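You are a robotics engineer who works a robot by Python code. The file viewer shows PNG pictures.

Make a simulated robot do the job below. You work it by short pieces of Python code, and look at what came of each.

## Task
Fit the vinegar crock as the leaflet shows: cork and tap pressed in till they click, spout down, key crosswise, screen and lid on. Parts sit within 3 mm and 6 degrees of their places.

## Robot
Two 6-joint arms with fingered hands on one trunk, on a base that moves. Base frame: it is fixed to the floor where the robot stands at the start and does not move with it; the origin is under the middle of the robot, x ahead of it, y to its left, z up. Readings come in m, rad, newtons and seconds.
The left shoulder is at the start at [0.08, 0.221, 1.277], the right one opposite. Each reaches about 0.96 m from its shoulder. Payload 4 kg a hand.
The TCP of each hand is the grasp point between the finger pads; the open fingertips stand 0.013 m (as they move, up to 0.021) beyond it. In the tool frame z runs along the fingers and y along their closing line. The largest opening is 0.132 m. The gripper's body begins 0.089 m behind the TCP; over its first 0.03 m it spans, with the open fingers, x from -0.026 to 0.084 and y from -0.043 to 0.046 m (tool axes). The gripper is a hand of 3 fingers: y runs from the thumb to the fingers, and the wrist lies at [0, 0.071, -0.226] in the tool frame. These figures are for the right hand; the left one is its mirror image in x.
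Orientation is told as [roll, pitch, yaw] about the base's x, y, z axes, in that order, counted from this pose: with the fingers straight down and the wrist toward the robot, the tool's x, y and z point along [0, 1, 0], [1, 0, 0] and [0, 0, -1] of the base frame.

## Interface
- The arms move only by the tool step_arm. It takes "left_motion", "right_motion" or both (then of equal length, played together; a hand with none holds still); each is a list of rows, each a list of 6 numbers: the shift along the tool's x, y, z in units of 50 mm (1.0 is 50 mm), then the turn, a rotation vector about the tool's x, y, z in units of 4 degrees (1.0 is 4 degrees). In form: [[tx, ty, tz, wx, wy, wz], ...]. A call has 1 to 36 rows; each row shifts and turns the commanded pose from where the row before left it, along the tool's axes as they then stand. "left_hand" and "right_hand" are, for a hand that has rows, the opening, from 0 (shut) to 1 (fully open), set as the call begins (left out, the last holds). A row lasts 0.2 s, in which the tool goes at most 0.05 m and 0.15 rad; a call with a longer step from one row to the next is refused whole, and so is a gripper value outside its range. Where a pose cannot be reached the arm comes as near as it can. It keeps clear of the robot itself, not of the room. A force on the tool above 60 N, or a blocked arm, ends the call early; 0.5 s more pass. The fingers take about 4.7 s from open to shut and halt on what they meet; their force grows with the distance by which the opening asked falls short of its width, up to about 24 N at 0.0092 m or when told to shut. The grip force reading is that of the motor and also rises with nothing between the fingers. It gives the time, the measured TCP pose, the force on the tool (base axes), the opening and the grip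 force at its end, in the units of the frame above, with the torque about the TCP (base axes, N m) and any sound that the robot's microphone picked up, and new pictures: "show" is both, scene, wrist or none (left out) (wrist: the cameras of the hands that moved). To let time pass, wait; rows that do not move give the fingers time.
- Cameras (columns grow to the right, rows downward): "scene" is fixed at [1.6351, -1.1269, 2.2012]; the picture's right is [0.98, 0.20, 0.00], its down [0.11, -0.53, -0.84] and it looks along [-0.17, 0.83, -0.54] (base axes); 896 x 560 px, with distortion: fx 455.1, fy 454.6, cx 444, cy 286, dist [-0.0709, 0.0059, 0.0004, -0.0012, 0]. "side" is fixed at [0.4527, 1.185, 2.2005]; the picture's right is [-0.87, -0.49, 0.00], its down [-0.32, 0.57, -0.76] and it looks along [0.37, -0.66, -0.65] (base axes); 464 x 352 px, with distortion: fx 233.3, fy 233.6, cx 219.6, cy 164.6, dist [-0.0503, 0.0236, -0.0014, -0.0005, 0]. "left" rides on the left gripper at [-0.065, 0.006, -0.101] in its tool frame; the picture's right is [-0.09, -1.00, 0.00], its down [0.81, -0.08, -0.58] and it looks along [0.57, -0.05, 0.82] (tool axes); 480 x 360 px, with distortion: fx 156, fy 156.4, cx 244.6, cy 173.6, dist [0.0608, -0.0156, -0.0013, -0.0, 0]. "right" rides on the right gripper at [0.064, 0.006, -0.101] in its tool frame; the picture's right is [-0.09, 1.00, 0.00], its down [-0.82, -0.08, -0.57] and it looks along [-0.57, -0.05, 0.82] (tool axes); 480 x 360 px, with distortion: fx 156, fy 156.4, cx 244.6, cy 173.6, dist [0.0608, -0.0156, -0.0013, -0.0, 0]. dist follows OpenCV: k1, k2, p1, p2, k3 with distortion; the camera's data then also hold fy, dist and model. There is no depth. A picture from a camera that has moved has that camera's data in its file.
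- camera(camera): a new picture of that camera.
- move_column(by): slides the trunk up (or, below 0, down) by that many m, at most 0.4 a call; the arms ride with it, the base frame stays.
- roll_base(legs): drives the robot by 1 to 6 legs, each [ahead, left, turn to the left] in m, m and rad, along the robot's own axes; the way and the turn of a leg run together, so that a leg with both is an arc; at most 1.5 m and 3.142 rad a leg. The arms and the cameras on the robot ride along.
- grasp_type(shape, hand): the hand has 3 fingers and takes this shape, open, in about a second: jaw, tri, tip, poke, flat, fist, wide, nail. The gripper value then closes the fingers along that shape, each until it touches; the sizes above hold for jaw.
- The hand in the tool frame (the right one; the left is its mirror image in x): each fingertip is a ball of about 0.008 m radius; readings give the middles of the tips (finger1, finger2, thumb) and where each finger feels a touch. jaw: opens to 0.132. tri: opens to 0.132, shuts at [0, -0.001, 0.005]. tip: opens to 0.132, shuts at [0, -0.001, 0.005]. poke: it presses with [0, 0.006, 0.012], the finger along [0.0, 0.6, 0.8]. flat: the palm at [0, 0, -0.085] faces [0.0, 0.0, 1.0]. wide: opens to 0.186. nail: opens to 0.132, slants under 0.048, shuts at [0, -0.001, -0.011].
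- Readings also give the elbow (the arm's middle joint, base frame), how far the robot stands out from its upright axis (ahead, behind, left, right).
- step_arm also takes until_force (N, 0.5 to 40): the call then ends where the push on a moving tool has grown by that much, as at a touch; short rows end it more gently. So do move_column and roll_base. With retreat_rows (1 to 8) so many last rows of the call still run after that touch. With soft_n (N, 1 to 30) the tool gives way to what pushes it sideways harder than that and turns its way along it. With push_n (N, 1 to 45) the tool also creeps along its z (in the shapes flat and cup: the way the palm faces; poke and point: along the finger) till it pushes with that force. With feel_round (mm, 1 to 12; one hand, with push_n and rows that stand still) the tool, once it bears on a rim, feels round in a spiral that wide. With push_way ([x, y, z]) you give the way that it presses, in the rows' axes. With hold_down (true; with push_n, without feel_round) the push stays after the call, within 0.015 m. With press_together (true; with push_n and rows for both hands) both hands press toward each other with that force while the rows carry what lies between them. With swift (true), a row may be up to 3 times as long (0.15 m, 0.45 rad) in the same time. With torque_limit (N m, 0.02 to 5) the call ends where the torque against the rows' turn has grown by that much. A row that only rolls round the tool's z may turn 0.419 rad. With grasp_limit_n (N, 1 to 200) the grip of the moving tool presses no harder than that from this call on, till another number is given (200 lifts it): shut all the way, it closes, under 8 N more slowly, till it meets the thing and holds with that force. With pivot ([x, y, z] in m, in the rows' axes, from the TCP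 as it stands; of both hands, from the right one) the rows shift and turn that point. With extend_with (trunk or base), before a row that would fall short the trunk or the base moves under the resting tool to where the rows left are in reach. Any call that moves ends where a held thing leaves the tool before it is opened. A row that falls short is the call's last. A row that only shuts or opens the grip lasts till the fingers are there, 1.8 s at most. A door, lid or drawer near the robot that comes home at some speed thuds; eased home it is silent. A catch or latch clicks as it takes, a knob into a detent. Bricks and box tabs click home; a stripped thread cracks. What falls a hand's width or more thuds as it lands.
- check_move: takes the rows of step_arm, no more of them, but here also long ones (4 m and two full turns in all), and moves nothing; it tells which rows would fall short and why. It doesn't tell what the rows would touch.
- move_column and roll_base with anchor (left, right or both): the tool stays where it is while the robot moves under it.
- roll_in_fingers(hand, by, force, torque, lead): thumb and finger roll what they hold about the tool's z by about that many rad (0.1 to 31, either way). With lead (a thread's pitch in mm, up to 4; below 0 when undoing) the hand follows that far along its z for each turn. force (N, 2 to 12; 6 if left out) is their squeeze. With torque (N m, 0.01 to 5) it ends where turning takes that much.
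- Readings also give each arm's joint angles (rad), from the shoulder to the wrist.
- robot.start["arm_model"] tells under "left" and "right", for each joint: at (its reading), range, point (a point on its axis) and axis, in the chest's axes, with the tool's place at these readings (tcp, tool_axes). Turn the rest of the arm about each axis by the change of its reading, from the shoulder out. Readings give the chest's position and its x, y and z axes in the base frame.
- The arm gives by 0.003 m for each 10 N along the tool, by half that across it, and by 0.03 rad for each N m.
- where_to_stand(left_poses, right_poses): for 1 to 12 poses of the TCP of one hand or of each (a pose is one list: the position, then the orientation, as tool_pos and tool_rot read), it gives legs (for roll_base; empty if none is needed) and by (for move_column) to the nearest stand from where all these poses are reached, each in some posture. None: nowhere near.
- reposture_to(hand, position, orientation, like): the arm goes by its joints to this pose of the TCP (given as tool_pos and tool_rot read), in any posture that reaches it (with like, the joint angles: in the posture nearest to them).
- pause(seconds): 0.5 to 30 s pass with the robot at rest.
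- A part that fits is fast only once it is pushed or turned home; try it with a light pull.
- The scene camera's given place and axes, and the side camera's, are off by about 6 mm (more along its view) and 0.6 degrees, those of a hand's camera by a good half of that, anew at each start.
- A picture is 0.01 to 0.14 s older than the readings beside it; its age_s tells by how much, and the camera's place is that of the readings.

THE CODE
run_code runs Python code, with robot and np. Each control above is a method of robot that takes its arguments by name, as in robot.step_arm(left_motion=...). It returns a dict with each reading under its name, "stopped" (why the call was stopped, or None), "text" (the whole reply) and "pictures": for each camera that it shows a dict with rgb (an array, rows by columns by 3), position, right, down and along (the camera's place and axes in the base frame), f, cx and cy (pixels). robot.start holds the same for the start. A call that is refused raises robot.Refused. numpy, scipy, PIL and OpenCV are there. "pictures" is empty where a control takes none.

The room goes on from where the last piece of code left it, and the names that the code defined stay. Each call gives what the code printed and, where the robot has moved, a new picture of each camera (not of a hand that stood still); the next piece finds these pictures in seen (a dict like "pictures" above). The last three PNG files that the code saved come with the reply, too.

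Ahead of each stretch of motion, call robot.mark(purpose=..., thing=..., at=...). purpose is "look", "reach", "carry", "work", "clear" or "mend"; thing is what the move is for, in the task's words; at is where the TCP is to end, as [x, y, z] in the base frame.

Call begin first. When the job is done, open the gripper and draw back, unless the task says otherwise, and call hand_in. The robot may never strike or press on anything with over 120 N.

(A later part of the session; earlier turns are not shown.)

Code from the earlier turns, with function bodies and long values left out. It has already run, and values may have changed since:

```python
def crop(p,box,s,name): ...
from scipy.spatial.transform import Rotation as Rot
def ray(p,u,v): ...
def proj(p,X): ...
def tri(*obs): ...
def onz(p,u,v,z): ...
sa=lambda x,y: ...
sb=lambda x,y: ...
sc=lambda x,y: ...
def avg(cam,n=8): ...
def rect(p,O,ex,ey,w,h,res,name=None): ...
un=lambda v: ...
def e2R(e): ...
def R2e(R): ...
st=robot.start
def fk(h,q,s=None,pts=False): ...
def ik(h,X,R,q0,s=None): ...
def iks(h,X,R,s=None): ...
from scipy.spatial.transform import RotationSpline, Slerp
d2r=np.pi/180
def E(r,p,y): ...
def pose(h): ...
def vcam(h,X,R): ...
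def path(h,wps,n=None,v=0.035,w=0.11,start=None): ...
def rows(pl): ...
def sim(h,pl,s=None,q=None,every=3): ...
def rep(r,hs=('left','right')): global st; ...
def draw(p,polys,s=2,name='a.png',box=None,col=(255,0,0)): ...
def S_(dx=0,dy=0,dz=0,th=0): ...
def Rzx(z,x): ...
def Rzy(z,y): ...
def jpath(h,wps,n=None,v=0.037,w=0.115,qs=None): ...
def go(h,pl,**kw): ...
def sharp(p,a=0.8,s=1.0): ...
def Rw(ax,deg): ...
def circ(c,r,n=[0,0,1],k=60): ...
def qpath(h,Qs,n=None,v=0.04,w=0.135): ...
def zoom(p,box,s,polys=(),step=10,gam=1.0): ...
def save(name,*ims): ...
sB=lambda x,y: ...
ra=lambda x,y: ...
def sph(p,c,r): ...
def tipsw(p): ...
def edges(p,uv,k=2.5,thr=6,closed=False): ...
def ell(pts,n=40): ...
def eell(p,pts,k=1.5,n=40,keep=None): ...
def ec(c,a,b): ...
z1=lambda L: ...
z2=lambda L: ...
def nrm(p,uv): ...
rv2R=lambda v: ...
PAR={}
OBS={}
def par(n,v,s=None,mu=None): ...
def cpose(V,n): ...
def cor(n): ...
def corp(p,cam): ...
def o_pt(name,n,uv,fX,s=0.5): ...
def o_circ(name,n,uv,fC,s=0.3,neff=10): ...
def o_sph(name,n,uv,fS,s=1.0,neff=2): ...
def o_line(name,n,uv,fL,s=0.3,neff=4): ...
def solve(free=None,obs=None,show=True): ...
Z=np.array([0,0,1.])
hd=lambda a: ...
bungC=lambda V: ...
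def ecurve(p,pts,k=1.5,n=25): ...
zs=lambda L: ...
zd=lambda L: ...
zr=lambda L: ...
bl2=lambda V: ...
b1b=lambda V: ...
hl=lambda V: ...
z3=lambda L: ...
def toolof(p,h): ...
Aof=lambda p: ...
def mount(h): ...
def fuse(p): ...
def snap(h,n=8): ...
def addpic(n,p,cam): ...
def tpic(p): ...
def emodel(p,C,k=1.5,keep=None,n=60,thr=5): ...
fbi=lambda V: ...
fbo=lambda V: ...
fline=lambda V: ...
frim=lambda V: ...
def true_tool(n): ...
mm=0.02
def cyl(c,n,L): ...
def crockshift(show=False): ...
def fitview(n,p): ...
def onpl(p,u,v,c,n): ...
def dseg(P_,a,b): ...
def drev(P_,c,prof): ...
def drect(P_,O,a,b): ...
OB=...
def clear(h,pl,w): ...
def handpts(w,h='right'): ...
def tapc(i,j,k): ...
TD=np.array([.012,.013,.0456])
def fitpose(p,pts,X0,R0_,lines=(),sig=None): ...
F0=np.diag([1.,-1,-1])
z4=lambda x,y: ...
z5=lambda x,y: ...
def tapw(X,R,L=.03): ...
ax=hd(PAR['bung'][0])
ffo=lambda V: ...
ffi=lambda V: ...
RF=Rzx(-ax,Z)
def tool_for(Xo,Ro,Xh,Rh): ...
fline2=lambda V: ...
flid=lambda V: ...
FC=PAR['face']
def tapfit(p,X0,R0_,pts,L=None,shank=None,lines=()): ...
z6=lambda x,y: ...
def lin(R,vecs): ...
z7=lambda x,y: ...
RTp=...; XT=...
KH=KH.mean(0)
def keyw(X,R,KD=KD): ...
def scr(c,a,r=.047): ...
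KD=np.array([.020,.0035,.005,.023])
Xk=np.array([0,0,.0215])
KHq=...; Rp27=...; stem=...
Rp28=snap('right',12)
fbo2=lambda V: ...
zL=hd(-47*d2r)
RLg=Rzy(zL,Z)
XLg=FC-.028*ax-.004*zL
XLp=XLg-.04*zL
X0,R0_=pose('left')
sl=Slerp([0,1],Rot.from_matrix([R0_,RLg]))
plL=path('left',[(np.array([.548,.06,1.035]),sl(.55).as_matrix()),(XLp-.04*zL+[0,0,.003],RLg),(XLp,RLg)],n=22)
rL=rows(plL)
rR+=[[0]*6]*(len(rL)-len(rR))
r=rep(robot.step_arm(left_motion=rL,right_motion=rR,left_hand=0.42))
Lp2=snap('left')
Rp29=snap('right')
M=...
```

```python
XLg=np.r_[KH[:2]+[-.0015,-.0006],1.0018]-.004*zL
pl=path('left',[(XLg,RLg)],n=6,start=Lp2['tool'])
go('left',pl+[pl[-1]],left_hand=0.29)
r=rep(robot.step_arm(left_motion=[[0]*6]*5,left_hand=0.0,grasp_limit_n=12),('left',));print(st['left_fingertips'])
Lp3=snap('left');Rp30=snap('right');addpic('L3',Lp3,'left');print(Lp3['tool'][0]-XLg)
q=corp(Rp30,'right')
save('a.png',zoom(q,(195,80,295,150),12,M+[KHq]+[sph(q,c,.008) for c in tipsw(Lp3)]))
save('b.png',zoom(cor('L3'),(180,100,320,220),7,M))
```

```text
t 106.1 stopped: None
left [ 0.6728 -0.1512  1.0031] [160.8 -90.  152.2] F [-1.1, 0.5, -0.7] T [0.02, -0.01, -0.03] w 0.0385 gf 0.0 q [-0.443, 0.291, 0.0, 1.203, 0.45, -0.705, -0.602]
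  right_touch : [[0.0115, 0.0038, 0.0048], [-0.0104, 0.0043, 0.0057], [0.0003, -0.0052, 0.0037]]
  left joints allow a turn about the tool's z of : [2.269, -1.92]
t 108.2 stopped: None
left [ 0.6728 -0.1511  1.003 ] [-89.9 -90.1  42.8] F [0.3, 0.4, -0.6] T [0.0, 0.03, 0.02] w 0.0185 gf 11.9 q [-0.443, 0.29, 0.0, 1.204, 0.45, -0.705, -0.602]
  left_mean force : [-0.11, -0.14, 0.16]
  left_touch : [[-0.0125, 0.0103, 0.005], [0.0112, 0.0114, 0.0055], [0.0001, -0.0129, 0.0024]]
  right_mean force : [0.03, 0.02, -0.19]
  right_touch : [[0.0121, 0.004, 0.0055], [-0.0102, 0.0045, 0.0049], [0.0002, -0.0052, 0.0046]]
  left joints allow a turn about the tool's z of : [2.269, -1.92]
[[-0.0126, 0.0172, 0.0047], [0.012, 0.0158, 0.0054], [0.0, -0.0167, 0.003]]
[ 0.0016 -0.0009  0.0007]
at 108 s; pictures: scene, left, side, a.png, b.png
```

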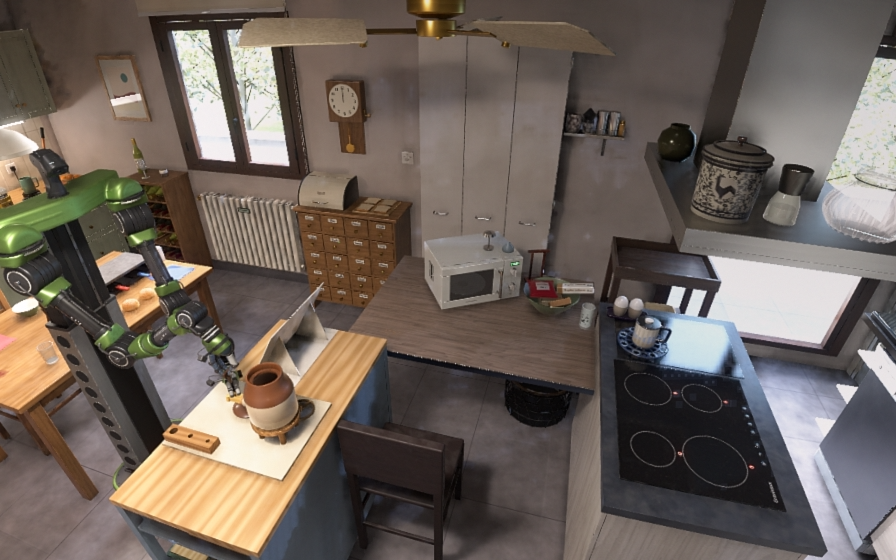

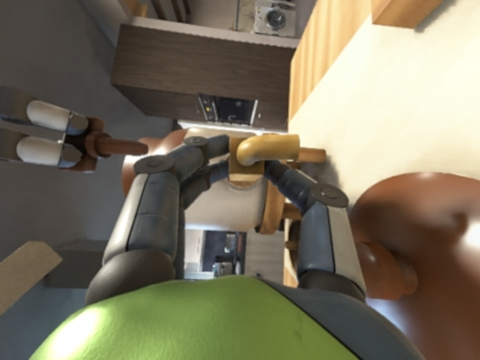

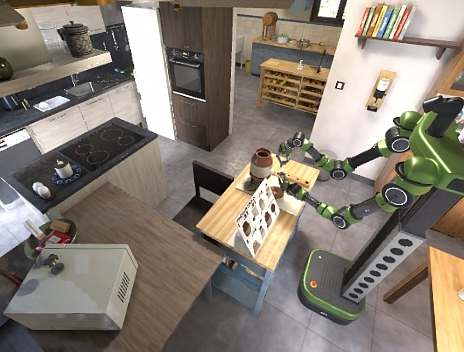

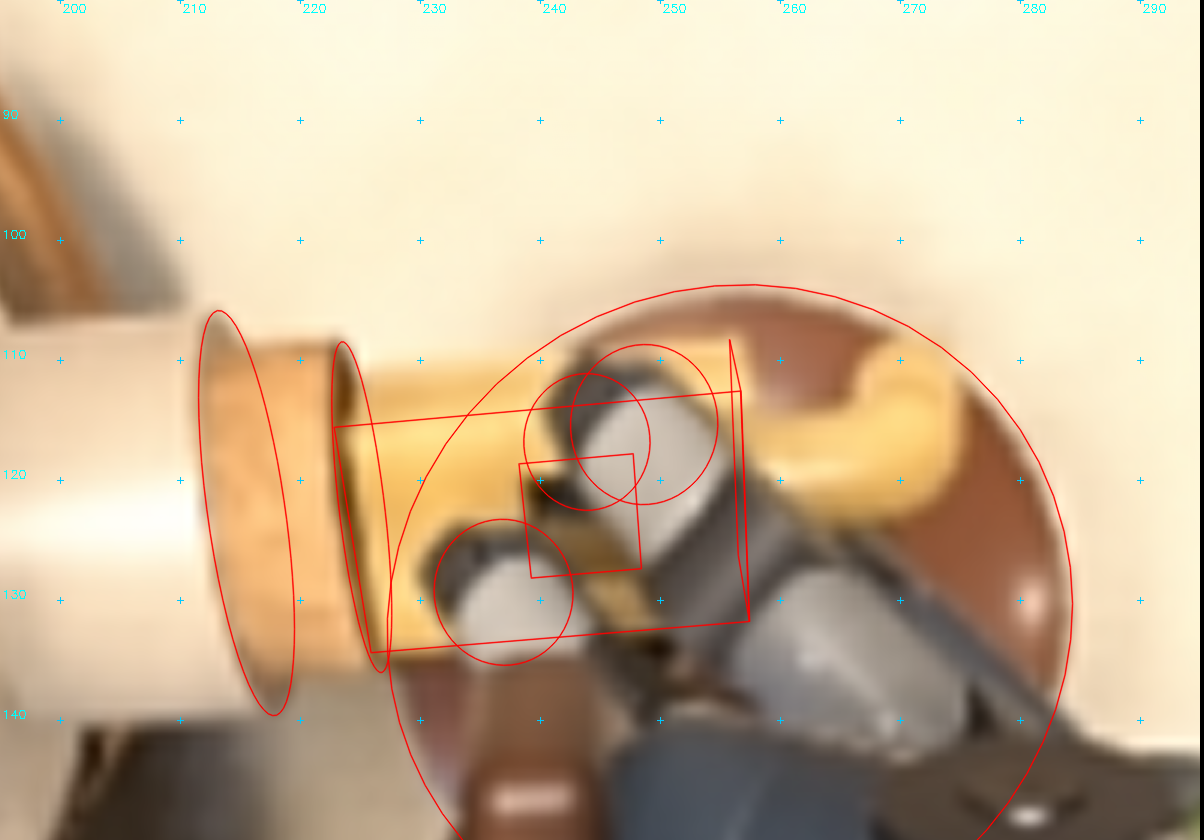

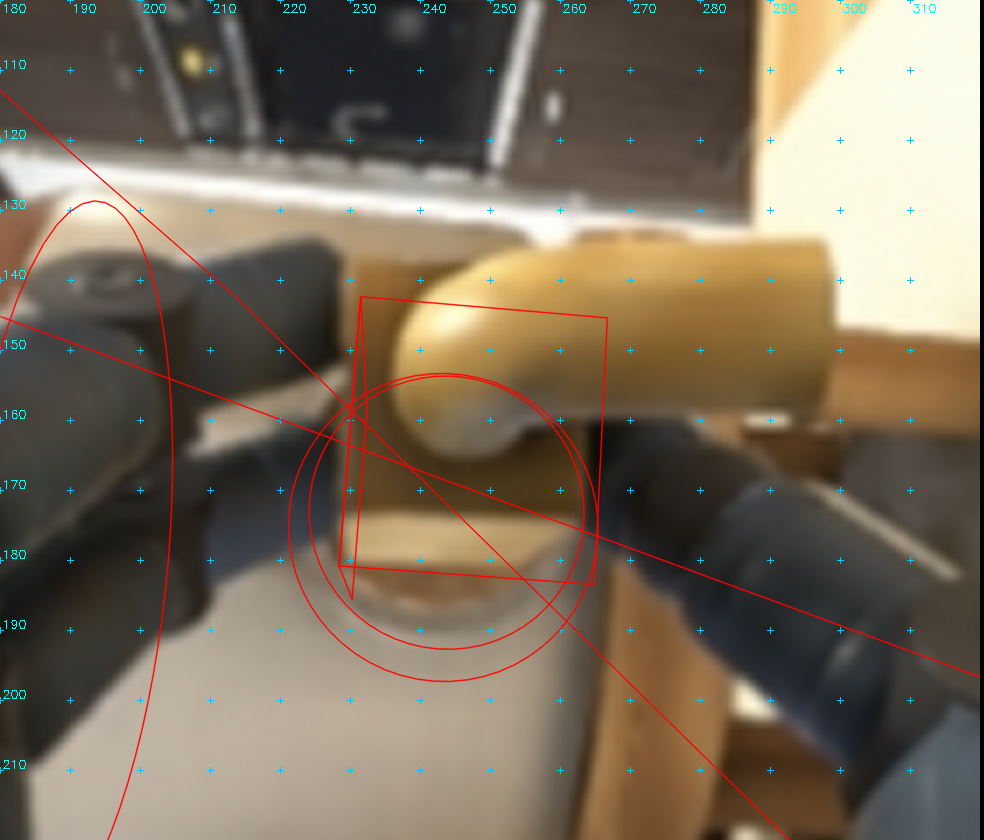

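```python
def roll_of(p,a,b,k=1.5):
    e=edges(p,np.linspace(a,b,24),k,thr=3);Q=np.array([onpl(p,u,v,FC-.047*ax,ax) for u,v in e]);y=(Q-FC)@np.cross(Z,ax);z=Q[:,2]-FC[2]
    c=np.polyfit(z,y,1);print('n',len(e),'roll about ax deg',round(-c[0]/d2r,2),'y',c[1].round(4),'rms',np.std(y-np.polyval(c,z)).round(5));return e
e2=roll_of(cor('L2'),(233,143.2),(255,145.5));e3=roll_of(cor('L3'),(231,173.3),(261,173.7))
save('a.png',zoom(Lp2,(215,105,295,180),9,[e2],gam=.7),zoom(Lp3,(215,125,305,205),9,[e3],gam=.7))
X,R=Rp29['tool'];Mk=keyw(X+R@Xk,R@F0,KD)+stem(X+R@Xk,R@F0)
save('b.png',zoom(cor('L2'),(100,95,180,155),9,Mk,gam=.7),zoom(cor('L3'),(65,110,160,180),9,Mk,gam=.7))
```

```text
n 24 roll about ax deg 1.82 y 0.0079 rms 7e-05
n 24 roll about ax deg -2.86 y 0.0077 rms 8e-05
at 108 s; pictures: a.png, b.png
```

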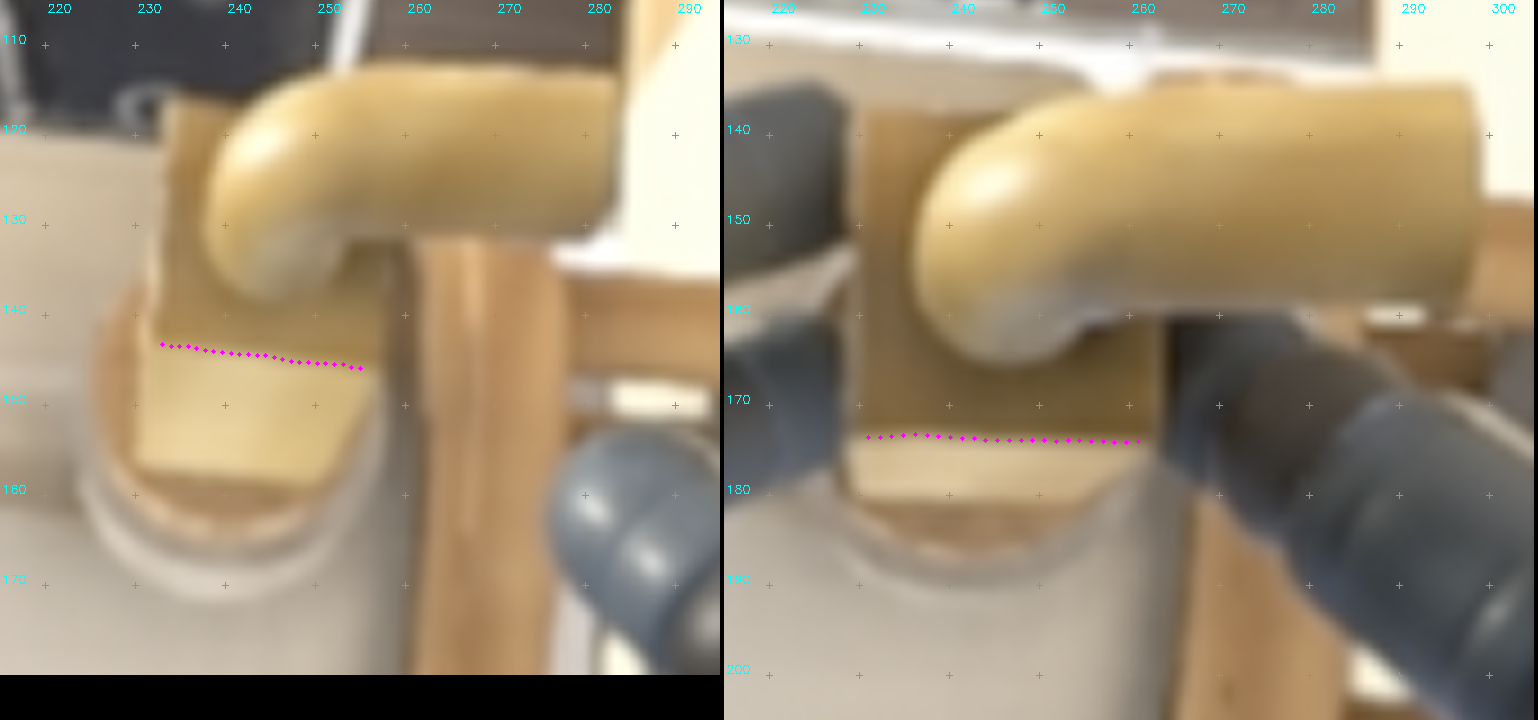

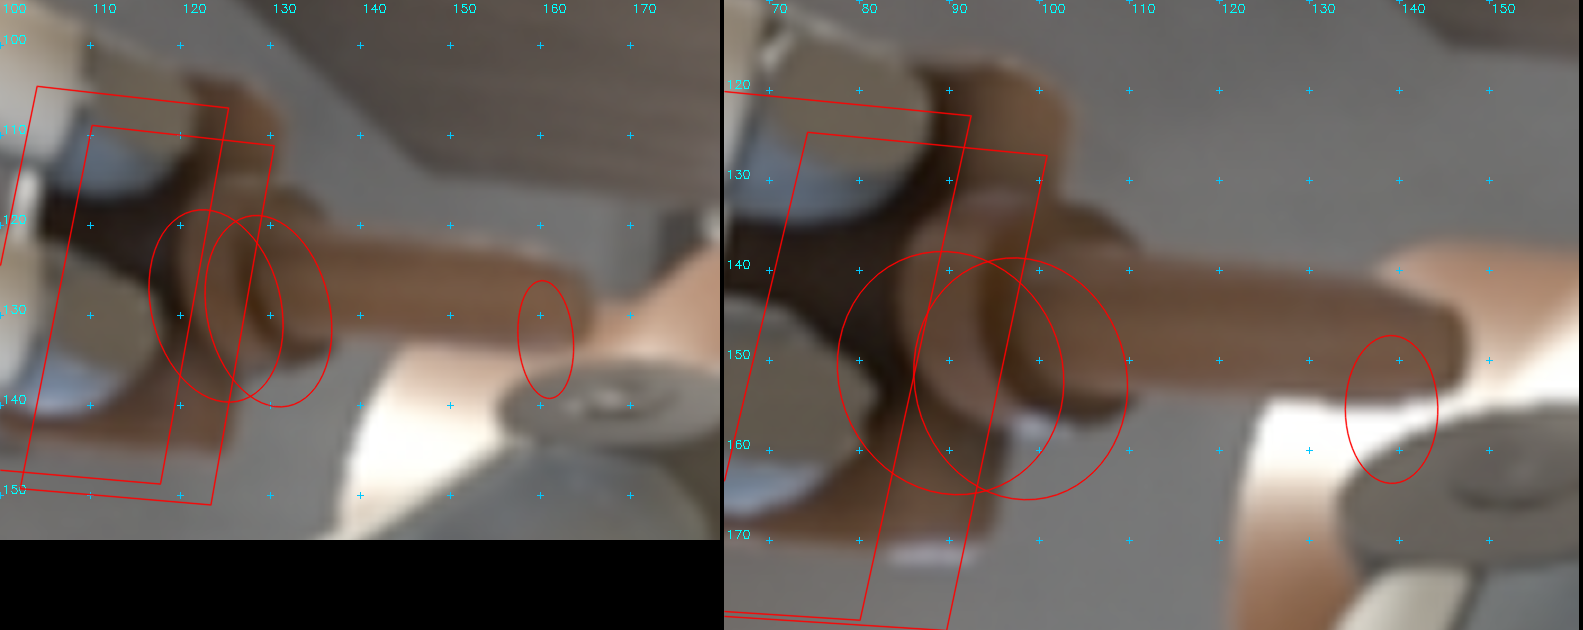

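```python
X,R=Lp3['tool'];Rn=Rw(ax,2.9)@R
piv=np.array([0,-.0015,.004]);Xn=X+R@piv-Rn@piv-ax*.010
robot.mark(purpose='mend',thing='tap',at=(X+ax*.002).tolist())
rep(robot.step_arm(left_motion=rows(path('left',[(Xn,Rn)],n=4,start=(X,R)))),('left',))
r=rep(robot.step_arm(left_motion=lin(Rn,[ax*.0025]*3+[ax*.0015]*2+[ax*.0008]*12),until_force=4),('left',))
Lp4=snap('left');Rp31=snap('right');addpic('L4',Lp4,'left');print((Lp4['tool'][0]-X)@ax)
q=corp(Rp31,'right')
save('a.png',zoom(q,(195,90,295,150),12,M[:2]+M[4:]))
save('b.png',zoom(Lp4,(215,125,305,205),9,gam=.7))
```

```text
t 109.6 stopped: None
left [ 0.6622 -0.1499  1.0029] [ 46.8 -86.9 -93.7] F [1.3, -0.2, -1.0] T [0.0, 0.04, -0.03] w 0.0191 gf 10.2 q [-0.457, 0.262, 0.0, 1.269, 0.356, -0.752, -0.545]
  left_touch : [[-0.012, 0.0108, 0.0046], [0.0104, 0.01, 0.0042], [0.0007, -0.0133, 0.0043]]
  right_touch : [[0.0124, 0.0039, 0.0047], [-0.0112, 0.0042, 0.0048], [-0.0005, -0.0045, 0.004]]
  left joints allow a turn about the tool's z of : [2.269, -2.443]
t 112.0 stopped: stopped in row 9 (left hand): the force on the tool changed by as much as was asked; the commanded pose now lies on the row's line, as far along as the tool got
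left [ 0.6728 -0.1515  1.002 ] [ 46.6 -86.9 -93.6] F [-0.6, -2.1, 0.6] T [0.0, 0.05, 0.02] w 0.0181 gf 11.8 q [-0.449, 0.293, 0.0, 1.222, 0.372, -0.742, -0.564]
  left_touch : [[-0.0125, 0.0108, 0.0046], [0.0111, 0.0101, 0.0047], [0.0005, -0.0118, 0.0037]]
  right_touch : [[0.0118, 0.0033, 0.0042], [-0.0111, 0.0033, 0.0048], [0.0005, -0.0044, 0.004]]
  left joints allow a turn about the tool's z of : [2.269, -2.094]
  heard : snap
  stopped in row 9 (left hand) : the force on the tool changed by as much as was asked; the commanded pose now lies on the row's line, as far along as the tool got
0.000938424494228897
at 112 s; pictures: scene, left, side, a.png, b.png
```

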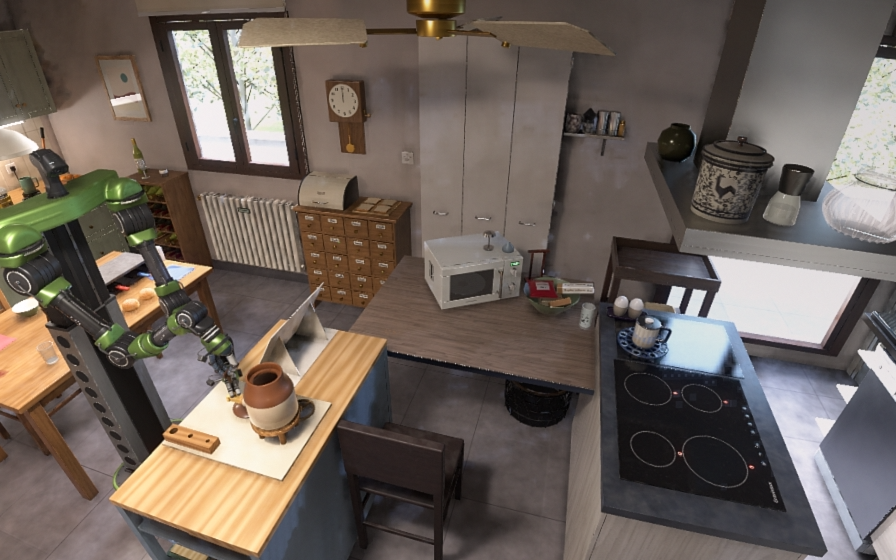

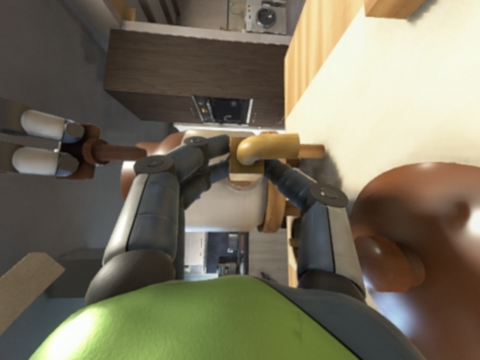

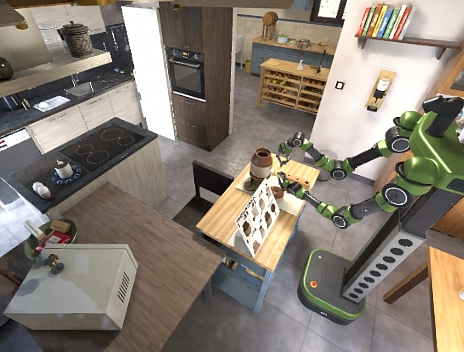

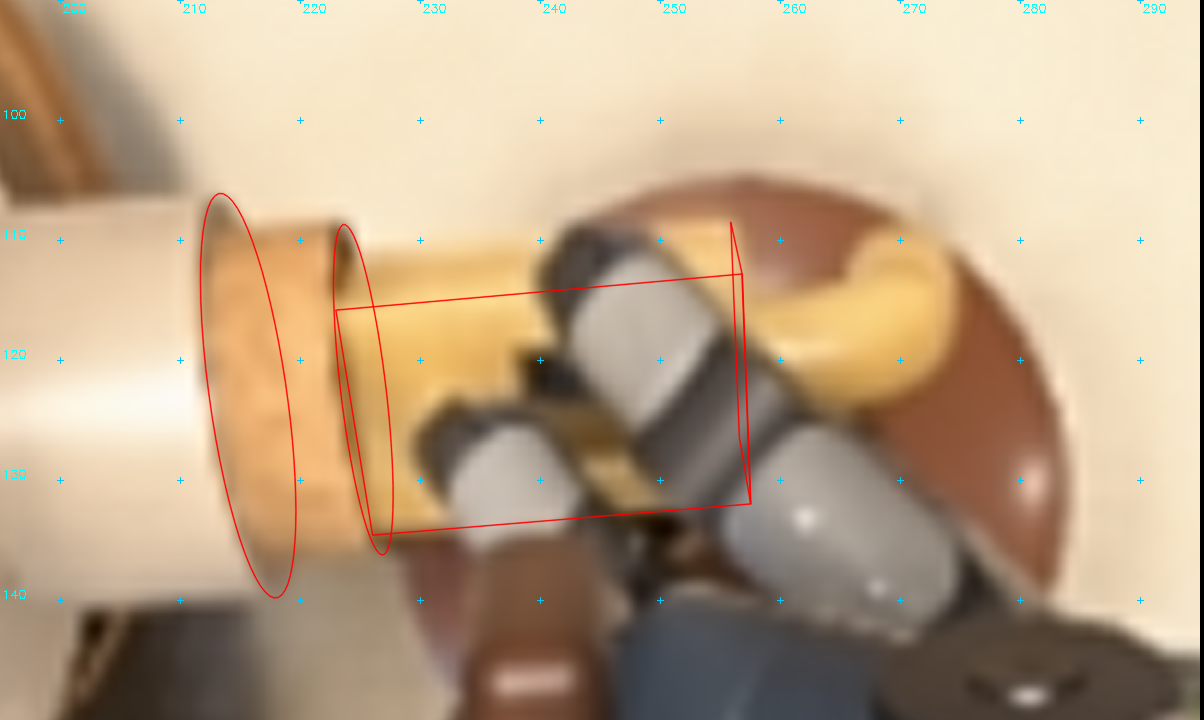

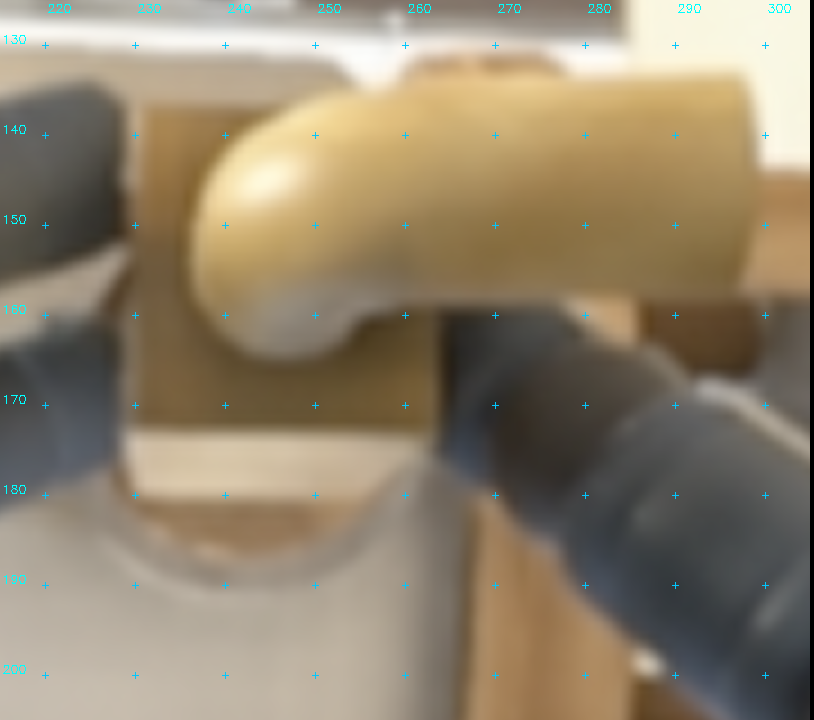

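```python
roll_of(cor('L4'),(231,172.8),(261,173))
X,R=Lp4['tool']
robot.mark(purpose='work',thing='tap',at=X.tolist())
r=rep(robot.step_arm(left_motion=lin(R,[-ax*.0006+[0,-.0002,0]]*3+[[0,0,0]]*3)),('left',))
Rp32=snap('right');q=corp(Rp32,'right')
save('a.png',zoom(q,(195,90,295,150),12,M[:2]+M[4:]))
```

```text
n 24 roll about ax deg -0.55 y 0.008 rms 5e-05
t 113.2 stopped: None
left [ 0.6725 -0.1513  1.002 ] [ 48.2 -86.9 -95.1] F [1.4, -1.8, 1.3] T [-0.03, 0.04, 0.04] w 0.018 gf 11.8 q [-0.45, 0.291, 0.0, 1.225, 0.37, -0.74, -0.562]
  left_mean force : [1.66, -2.68, 0.69]
  left_touch : [[-0.012, 0.0113, 0.0044], [0.0104, 0.0099, 0.0047], [0.0006, -0.0138, 0.0042]]
  right_mean force : [0.01, -0.12, -0.04]
  right_touch : [[0.0111, 0.004, 0.005], [-0.011, 0.004, 0.0048], [-0.0003, -0.0058, 0.0036]]
  left joints allow a turn about the tool's z of : [2.269, -2.094]
at 113 s; pictures: scene, side, a.png
```

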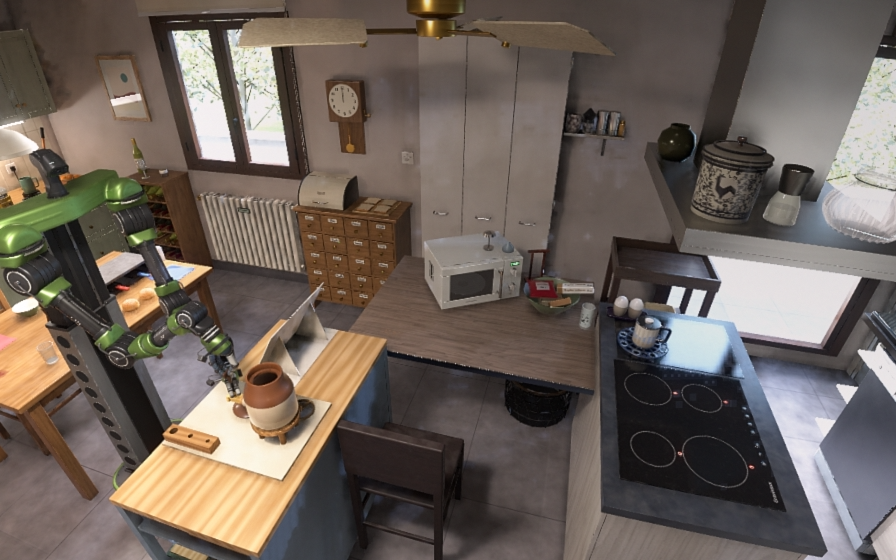

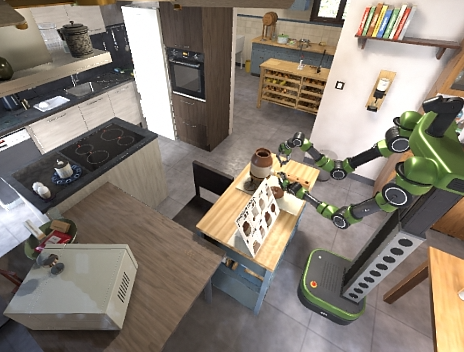

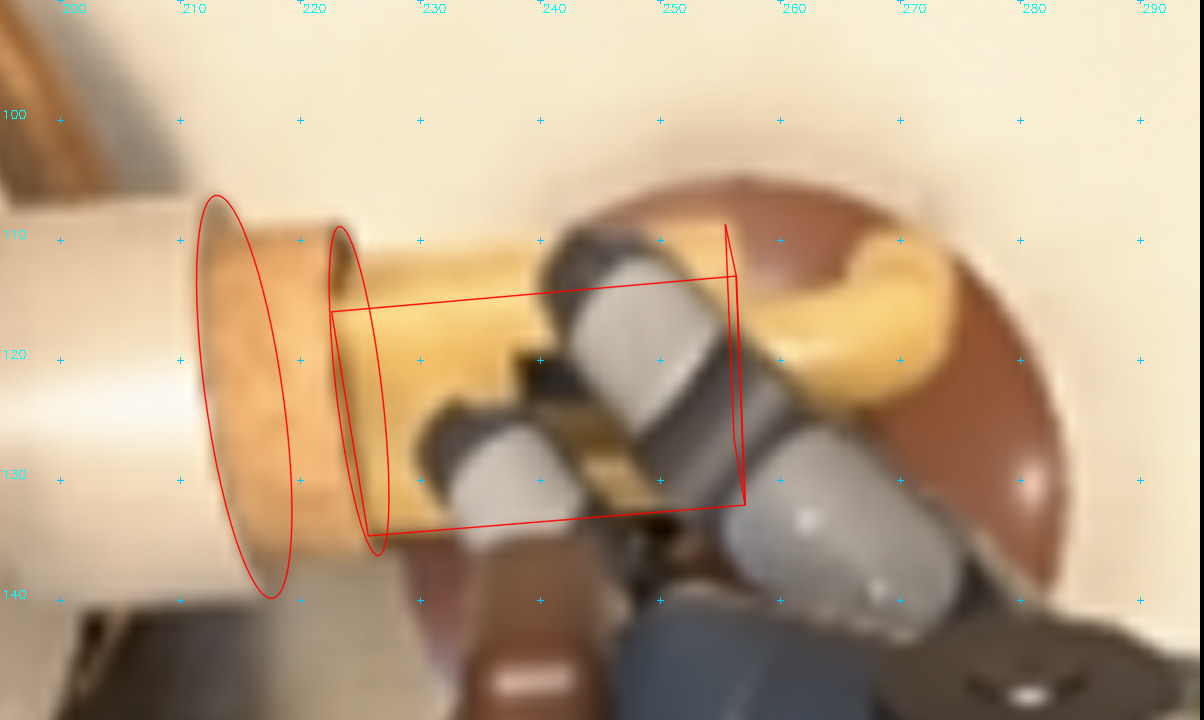

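```python
r=rep(robot.step_arm(left_motion=lin(R,[-ax*.0006+[0,-.0007,0]]*2+[[0,0,0]]*3)),('left',))
Rp33=snap('right');q=corp(Rp33,'right')
save('a.png',zoom(Rp31,(205,100,245,145),16),zoom(Rp33,(205,100,245,145),16))
```

```text
t 114.3 stopped: None
left [ 0.6737 -0.1508  1.003 ] [ 46.6 -87.  -93.4] F [5.2, -0.3, 0.4] T [0.0, 0.0, 0.03] w 0.0175 gf 12.2 q [-0.454, 0.288, 0.0, 1.234, 0.361, -0.742, -0.55]
  left_mean force : [4.64, -0.42, 0.01]
  left_touch : [[-0.0123, 0.0113, 0.0041], [0.0111, 0.0097, 0.005], [0.0003, -0.0141, 0.0036]]
  right_mean force : [-0.11, 0.15, -0.08]
  right_touch : [[0.012, 0.0039, 0.0043], [-0.0111, 0.0039, 0.0049], [0.0003, -0.0051, 0.0038]]
  left joints allow a turn about the tool's z of : [2.269, -2.094]
at 114 s; pictures: scene, side, a.png
```

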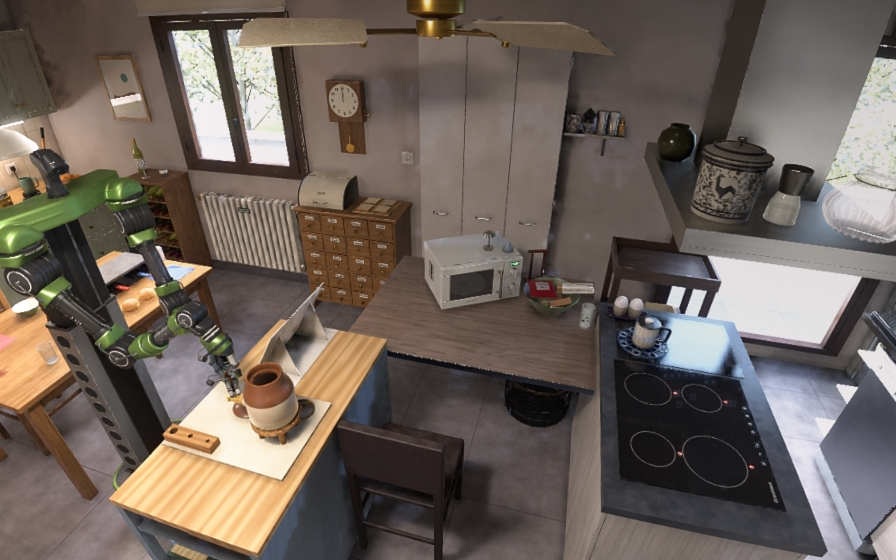

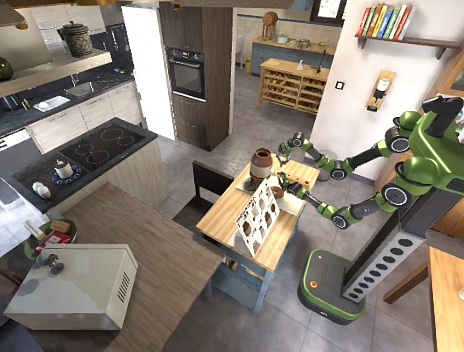

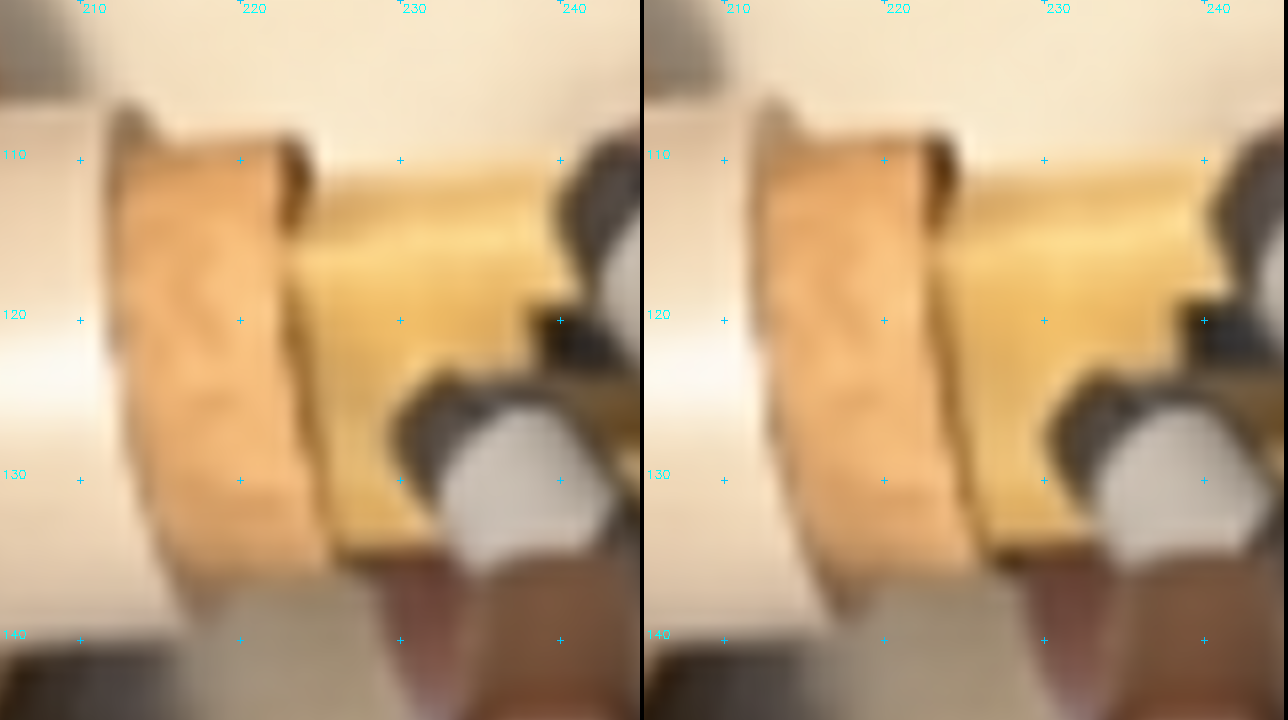

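```python
X,R=pose('left')
robot.mark(purpose='clear',thing='tap',at=(X-zL*.075+Z*.008).tolist())
rr=lin(R,[ax*.0016+[0,.0004,0],[0,0,0],[0,0,0],-Z*.0005,-Z*.0005,-zL*.002,-zL*.008,-zL*.015,-zL*.02+Z*.002,-zL*.02+Z*.004,-zL*.01+Z*.003])
r=rep(robot.step_arm(left_motion=rr,left_hand=0.36),('left',))
if 'heard' not in r:
    Xs=np.mean([p['tool'][0] for p in(Rp29,Rp30,Rp31,Rp32,Rp33)],0);Rs=Rot.from_matrix([p['tool'][1] for p in(Rp29,Rp30,Rp31,Rp32,Rp33)]).mean().as_matrix();print(Xs,R2e(Rs)/d2r)
    robot.mark(purpose='carry',thing='key',at=(KH+[0,0,.022]).tolist())
    pl=path('right',[(KH+[-.0005,0,.055],E(0,0,176.5))],n=8,start=(Xs,Rs));go('right',pl+[pl[-1]])
    Rp34=snap('right');Lp5=snap('left');addpic('R34',Rp34,'right');addpic('L5',Lp5,'left');X,R=Rp34['tool'];print(X-KH)
    Mk=keyw(X+R@Xk,R@F0,KD)+stem(X+R@Xk,R@F0)+tapw(FC,RF)[:1]+[KHq]
    save('a.png',zoom(cor('R34'),(210,110,280,200),9,Mk,gam=.7),zoom(Rp34,(210,110,280,200),9,gam=.7))
    save('b.png',zoom(cor('L5'),(170,90,280,150),12,Mk,gam=.7))
```

```text
t 117.0 stopped: None
left [ 0.6219 -0.0966  1.012 ] [ 44.9 -86.7 -91.8] F [-0.4, 0.1, 0.2] T [-0.01, -0.01, -0.01] w 0.0471 gf 0.1 q [-0.387, 0.093, 0.0, 1.513, 0.393, -0.848, -0.595]
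  right_touch : [[0.012, 0.0039, 0.0044], [-0.0116, 0.0044, 0.0047], [0.0001, -0.0054, 0.0044]]
  left joints allow a turn about the tool's z of : [2.269, -3.316]
[ 0.674  -0.1546  1.129 ] [  0.1745   0.0818 176.8347]
t 119.1 stopped: None
right [ 0.6749 -0.1535  1.0676] [  0.2  -0.1 176.4] F [0.0, 0.3, 0.8] T [0.0, 0.0, 0.01] w 0.0061 gf 9.6 q [-0.138, 0.475, 0.0, 1.578, -0.134, -1.365, -2.962]
  right_touch : [[0.012, 0.0041, 0.0046], [-0.0116, 0.004, 0.0054], [0.0, -0.0055, 0.0044]]
  right joints allow a turn about the tool's z of : [1.571, 0.0]
[-0.0007 -0.001   0.0549]
at 119 s; pictures: scene, right, left, side, a.png, b.png
```

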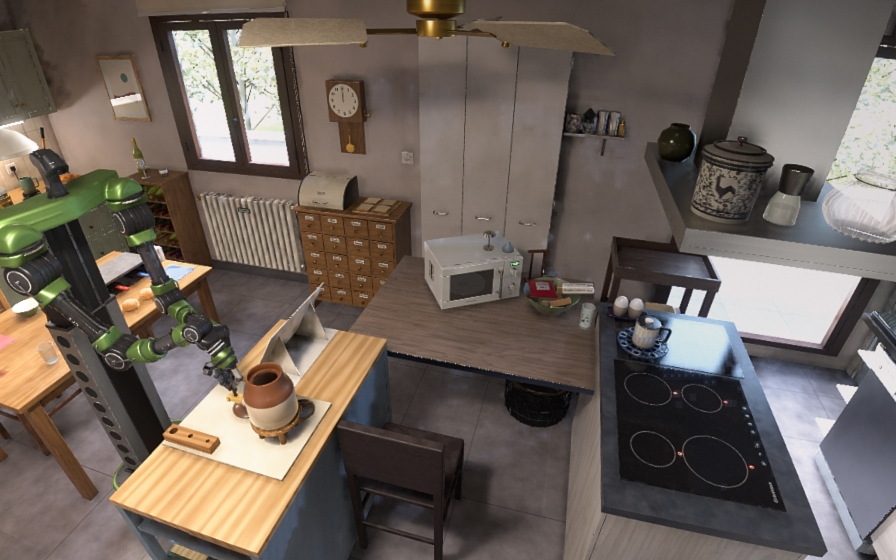

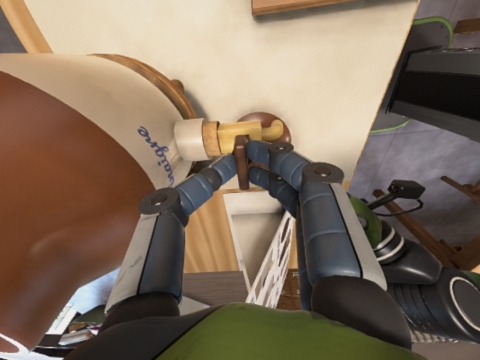

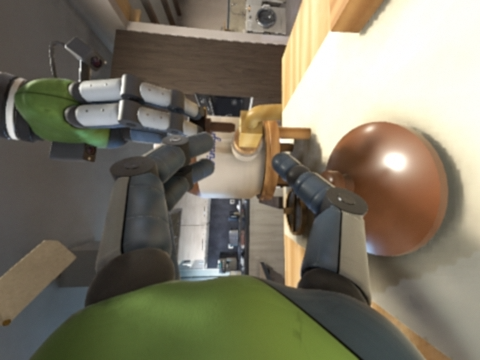

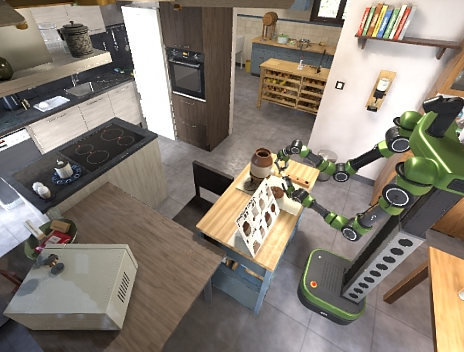

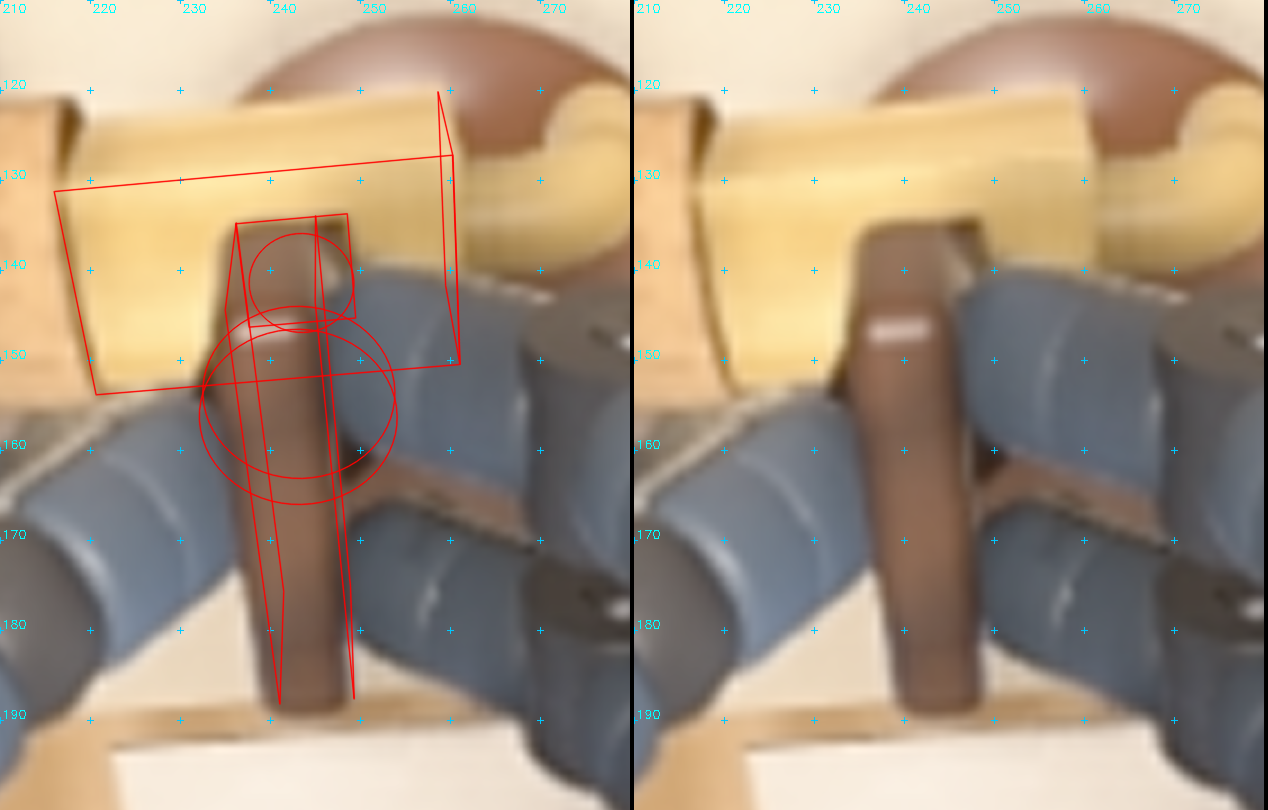

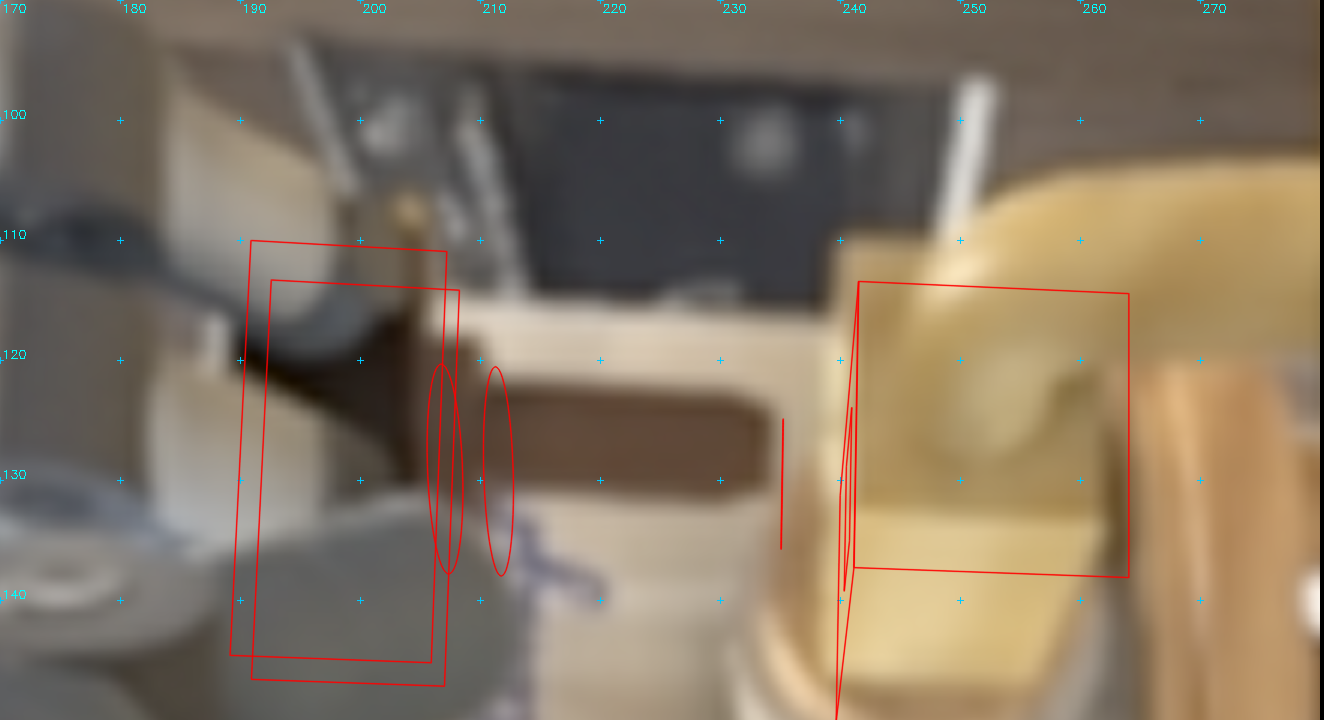

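```python
X,R=Rp34['tool']
r=rep(robot.step_arm(right_motion=lin(R,[-Z*a*.001 for a in(2,2,2,2,3,4,4,4,3,2.5,2,1)]),until_force=2.2),('right',))
Rp35=snap('right');Lp6=snap('left');X,R=Rp35['tool'];print(X-KH)
Mk=keyw(X+R@Xk,R@F0,KD)+tapw(FC,RF)[:1]
save('a.png',zoom(corp(Rp35,'right'),(190,115,290,200),9,Mk,gam=.7))
save('b.png',zoom(Lp6,(205,95,270,155),18,gam=.7))
```

```text
t 121.9 stopped: None
right [ 0.6747 -0.1518  1.0354] [  0.2  -0.1 176.4] F [-0.4, -0.4, 0.1] T [-0.02, -0.03, 0.0] w 0.0061 gf 10.5 q [-0.141, 0.447, 0.0, 1.524, -0.141, -1.285, -2.946]
  right_touch : [[0.0114, 0.0043, 0.0047], [-0.0106, 0.0038, 0.0051], [-0.0002, -0.0043, 0.0036]]
  right joints allow a turn about the tool's z of : [1.745, 0.0]
[0.0002 0.0007 0.0224]
at 122 s; pictures: scene, right, side, a.png, b.png
```

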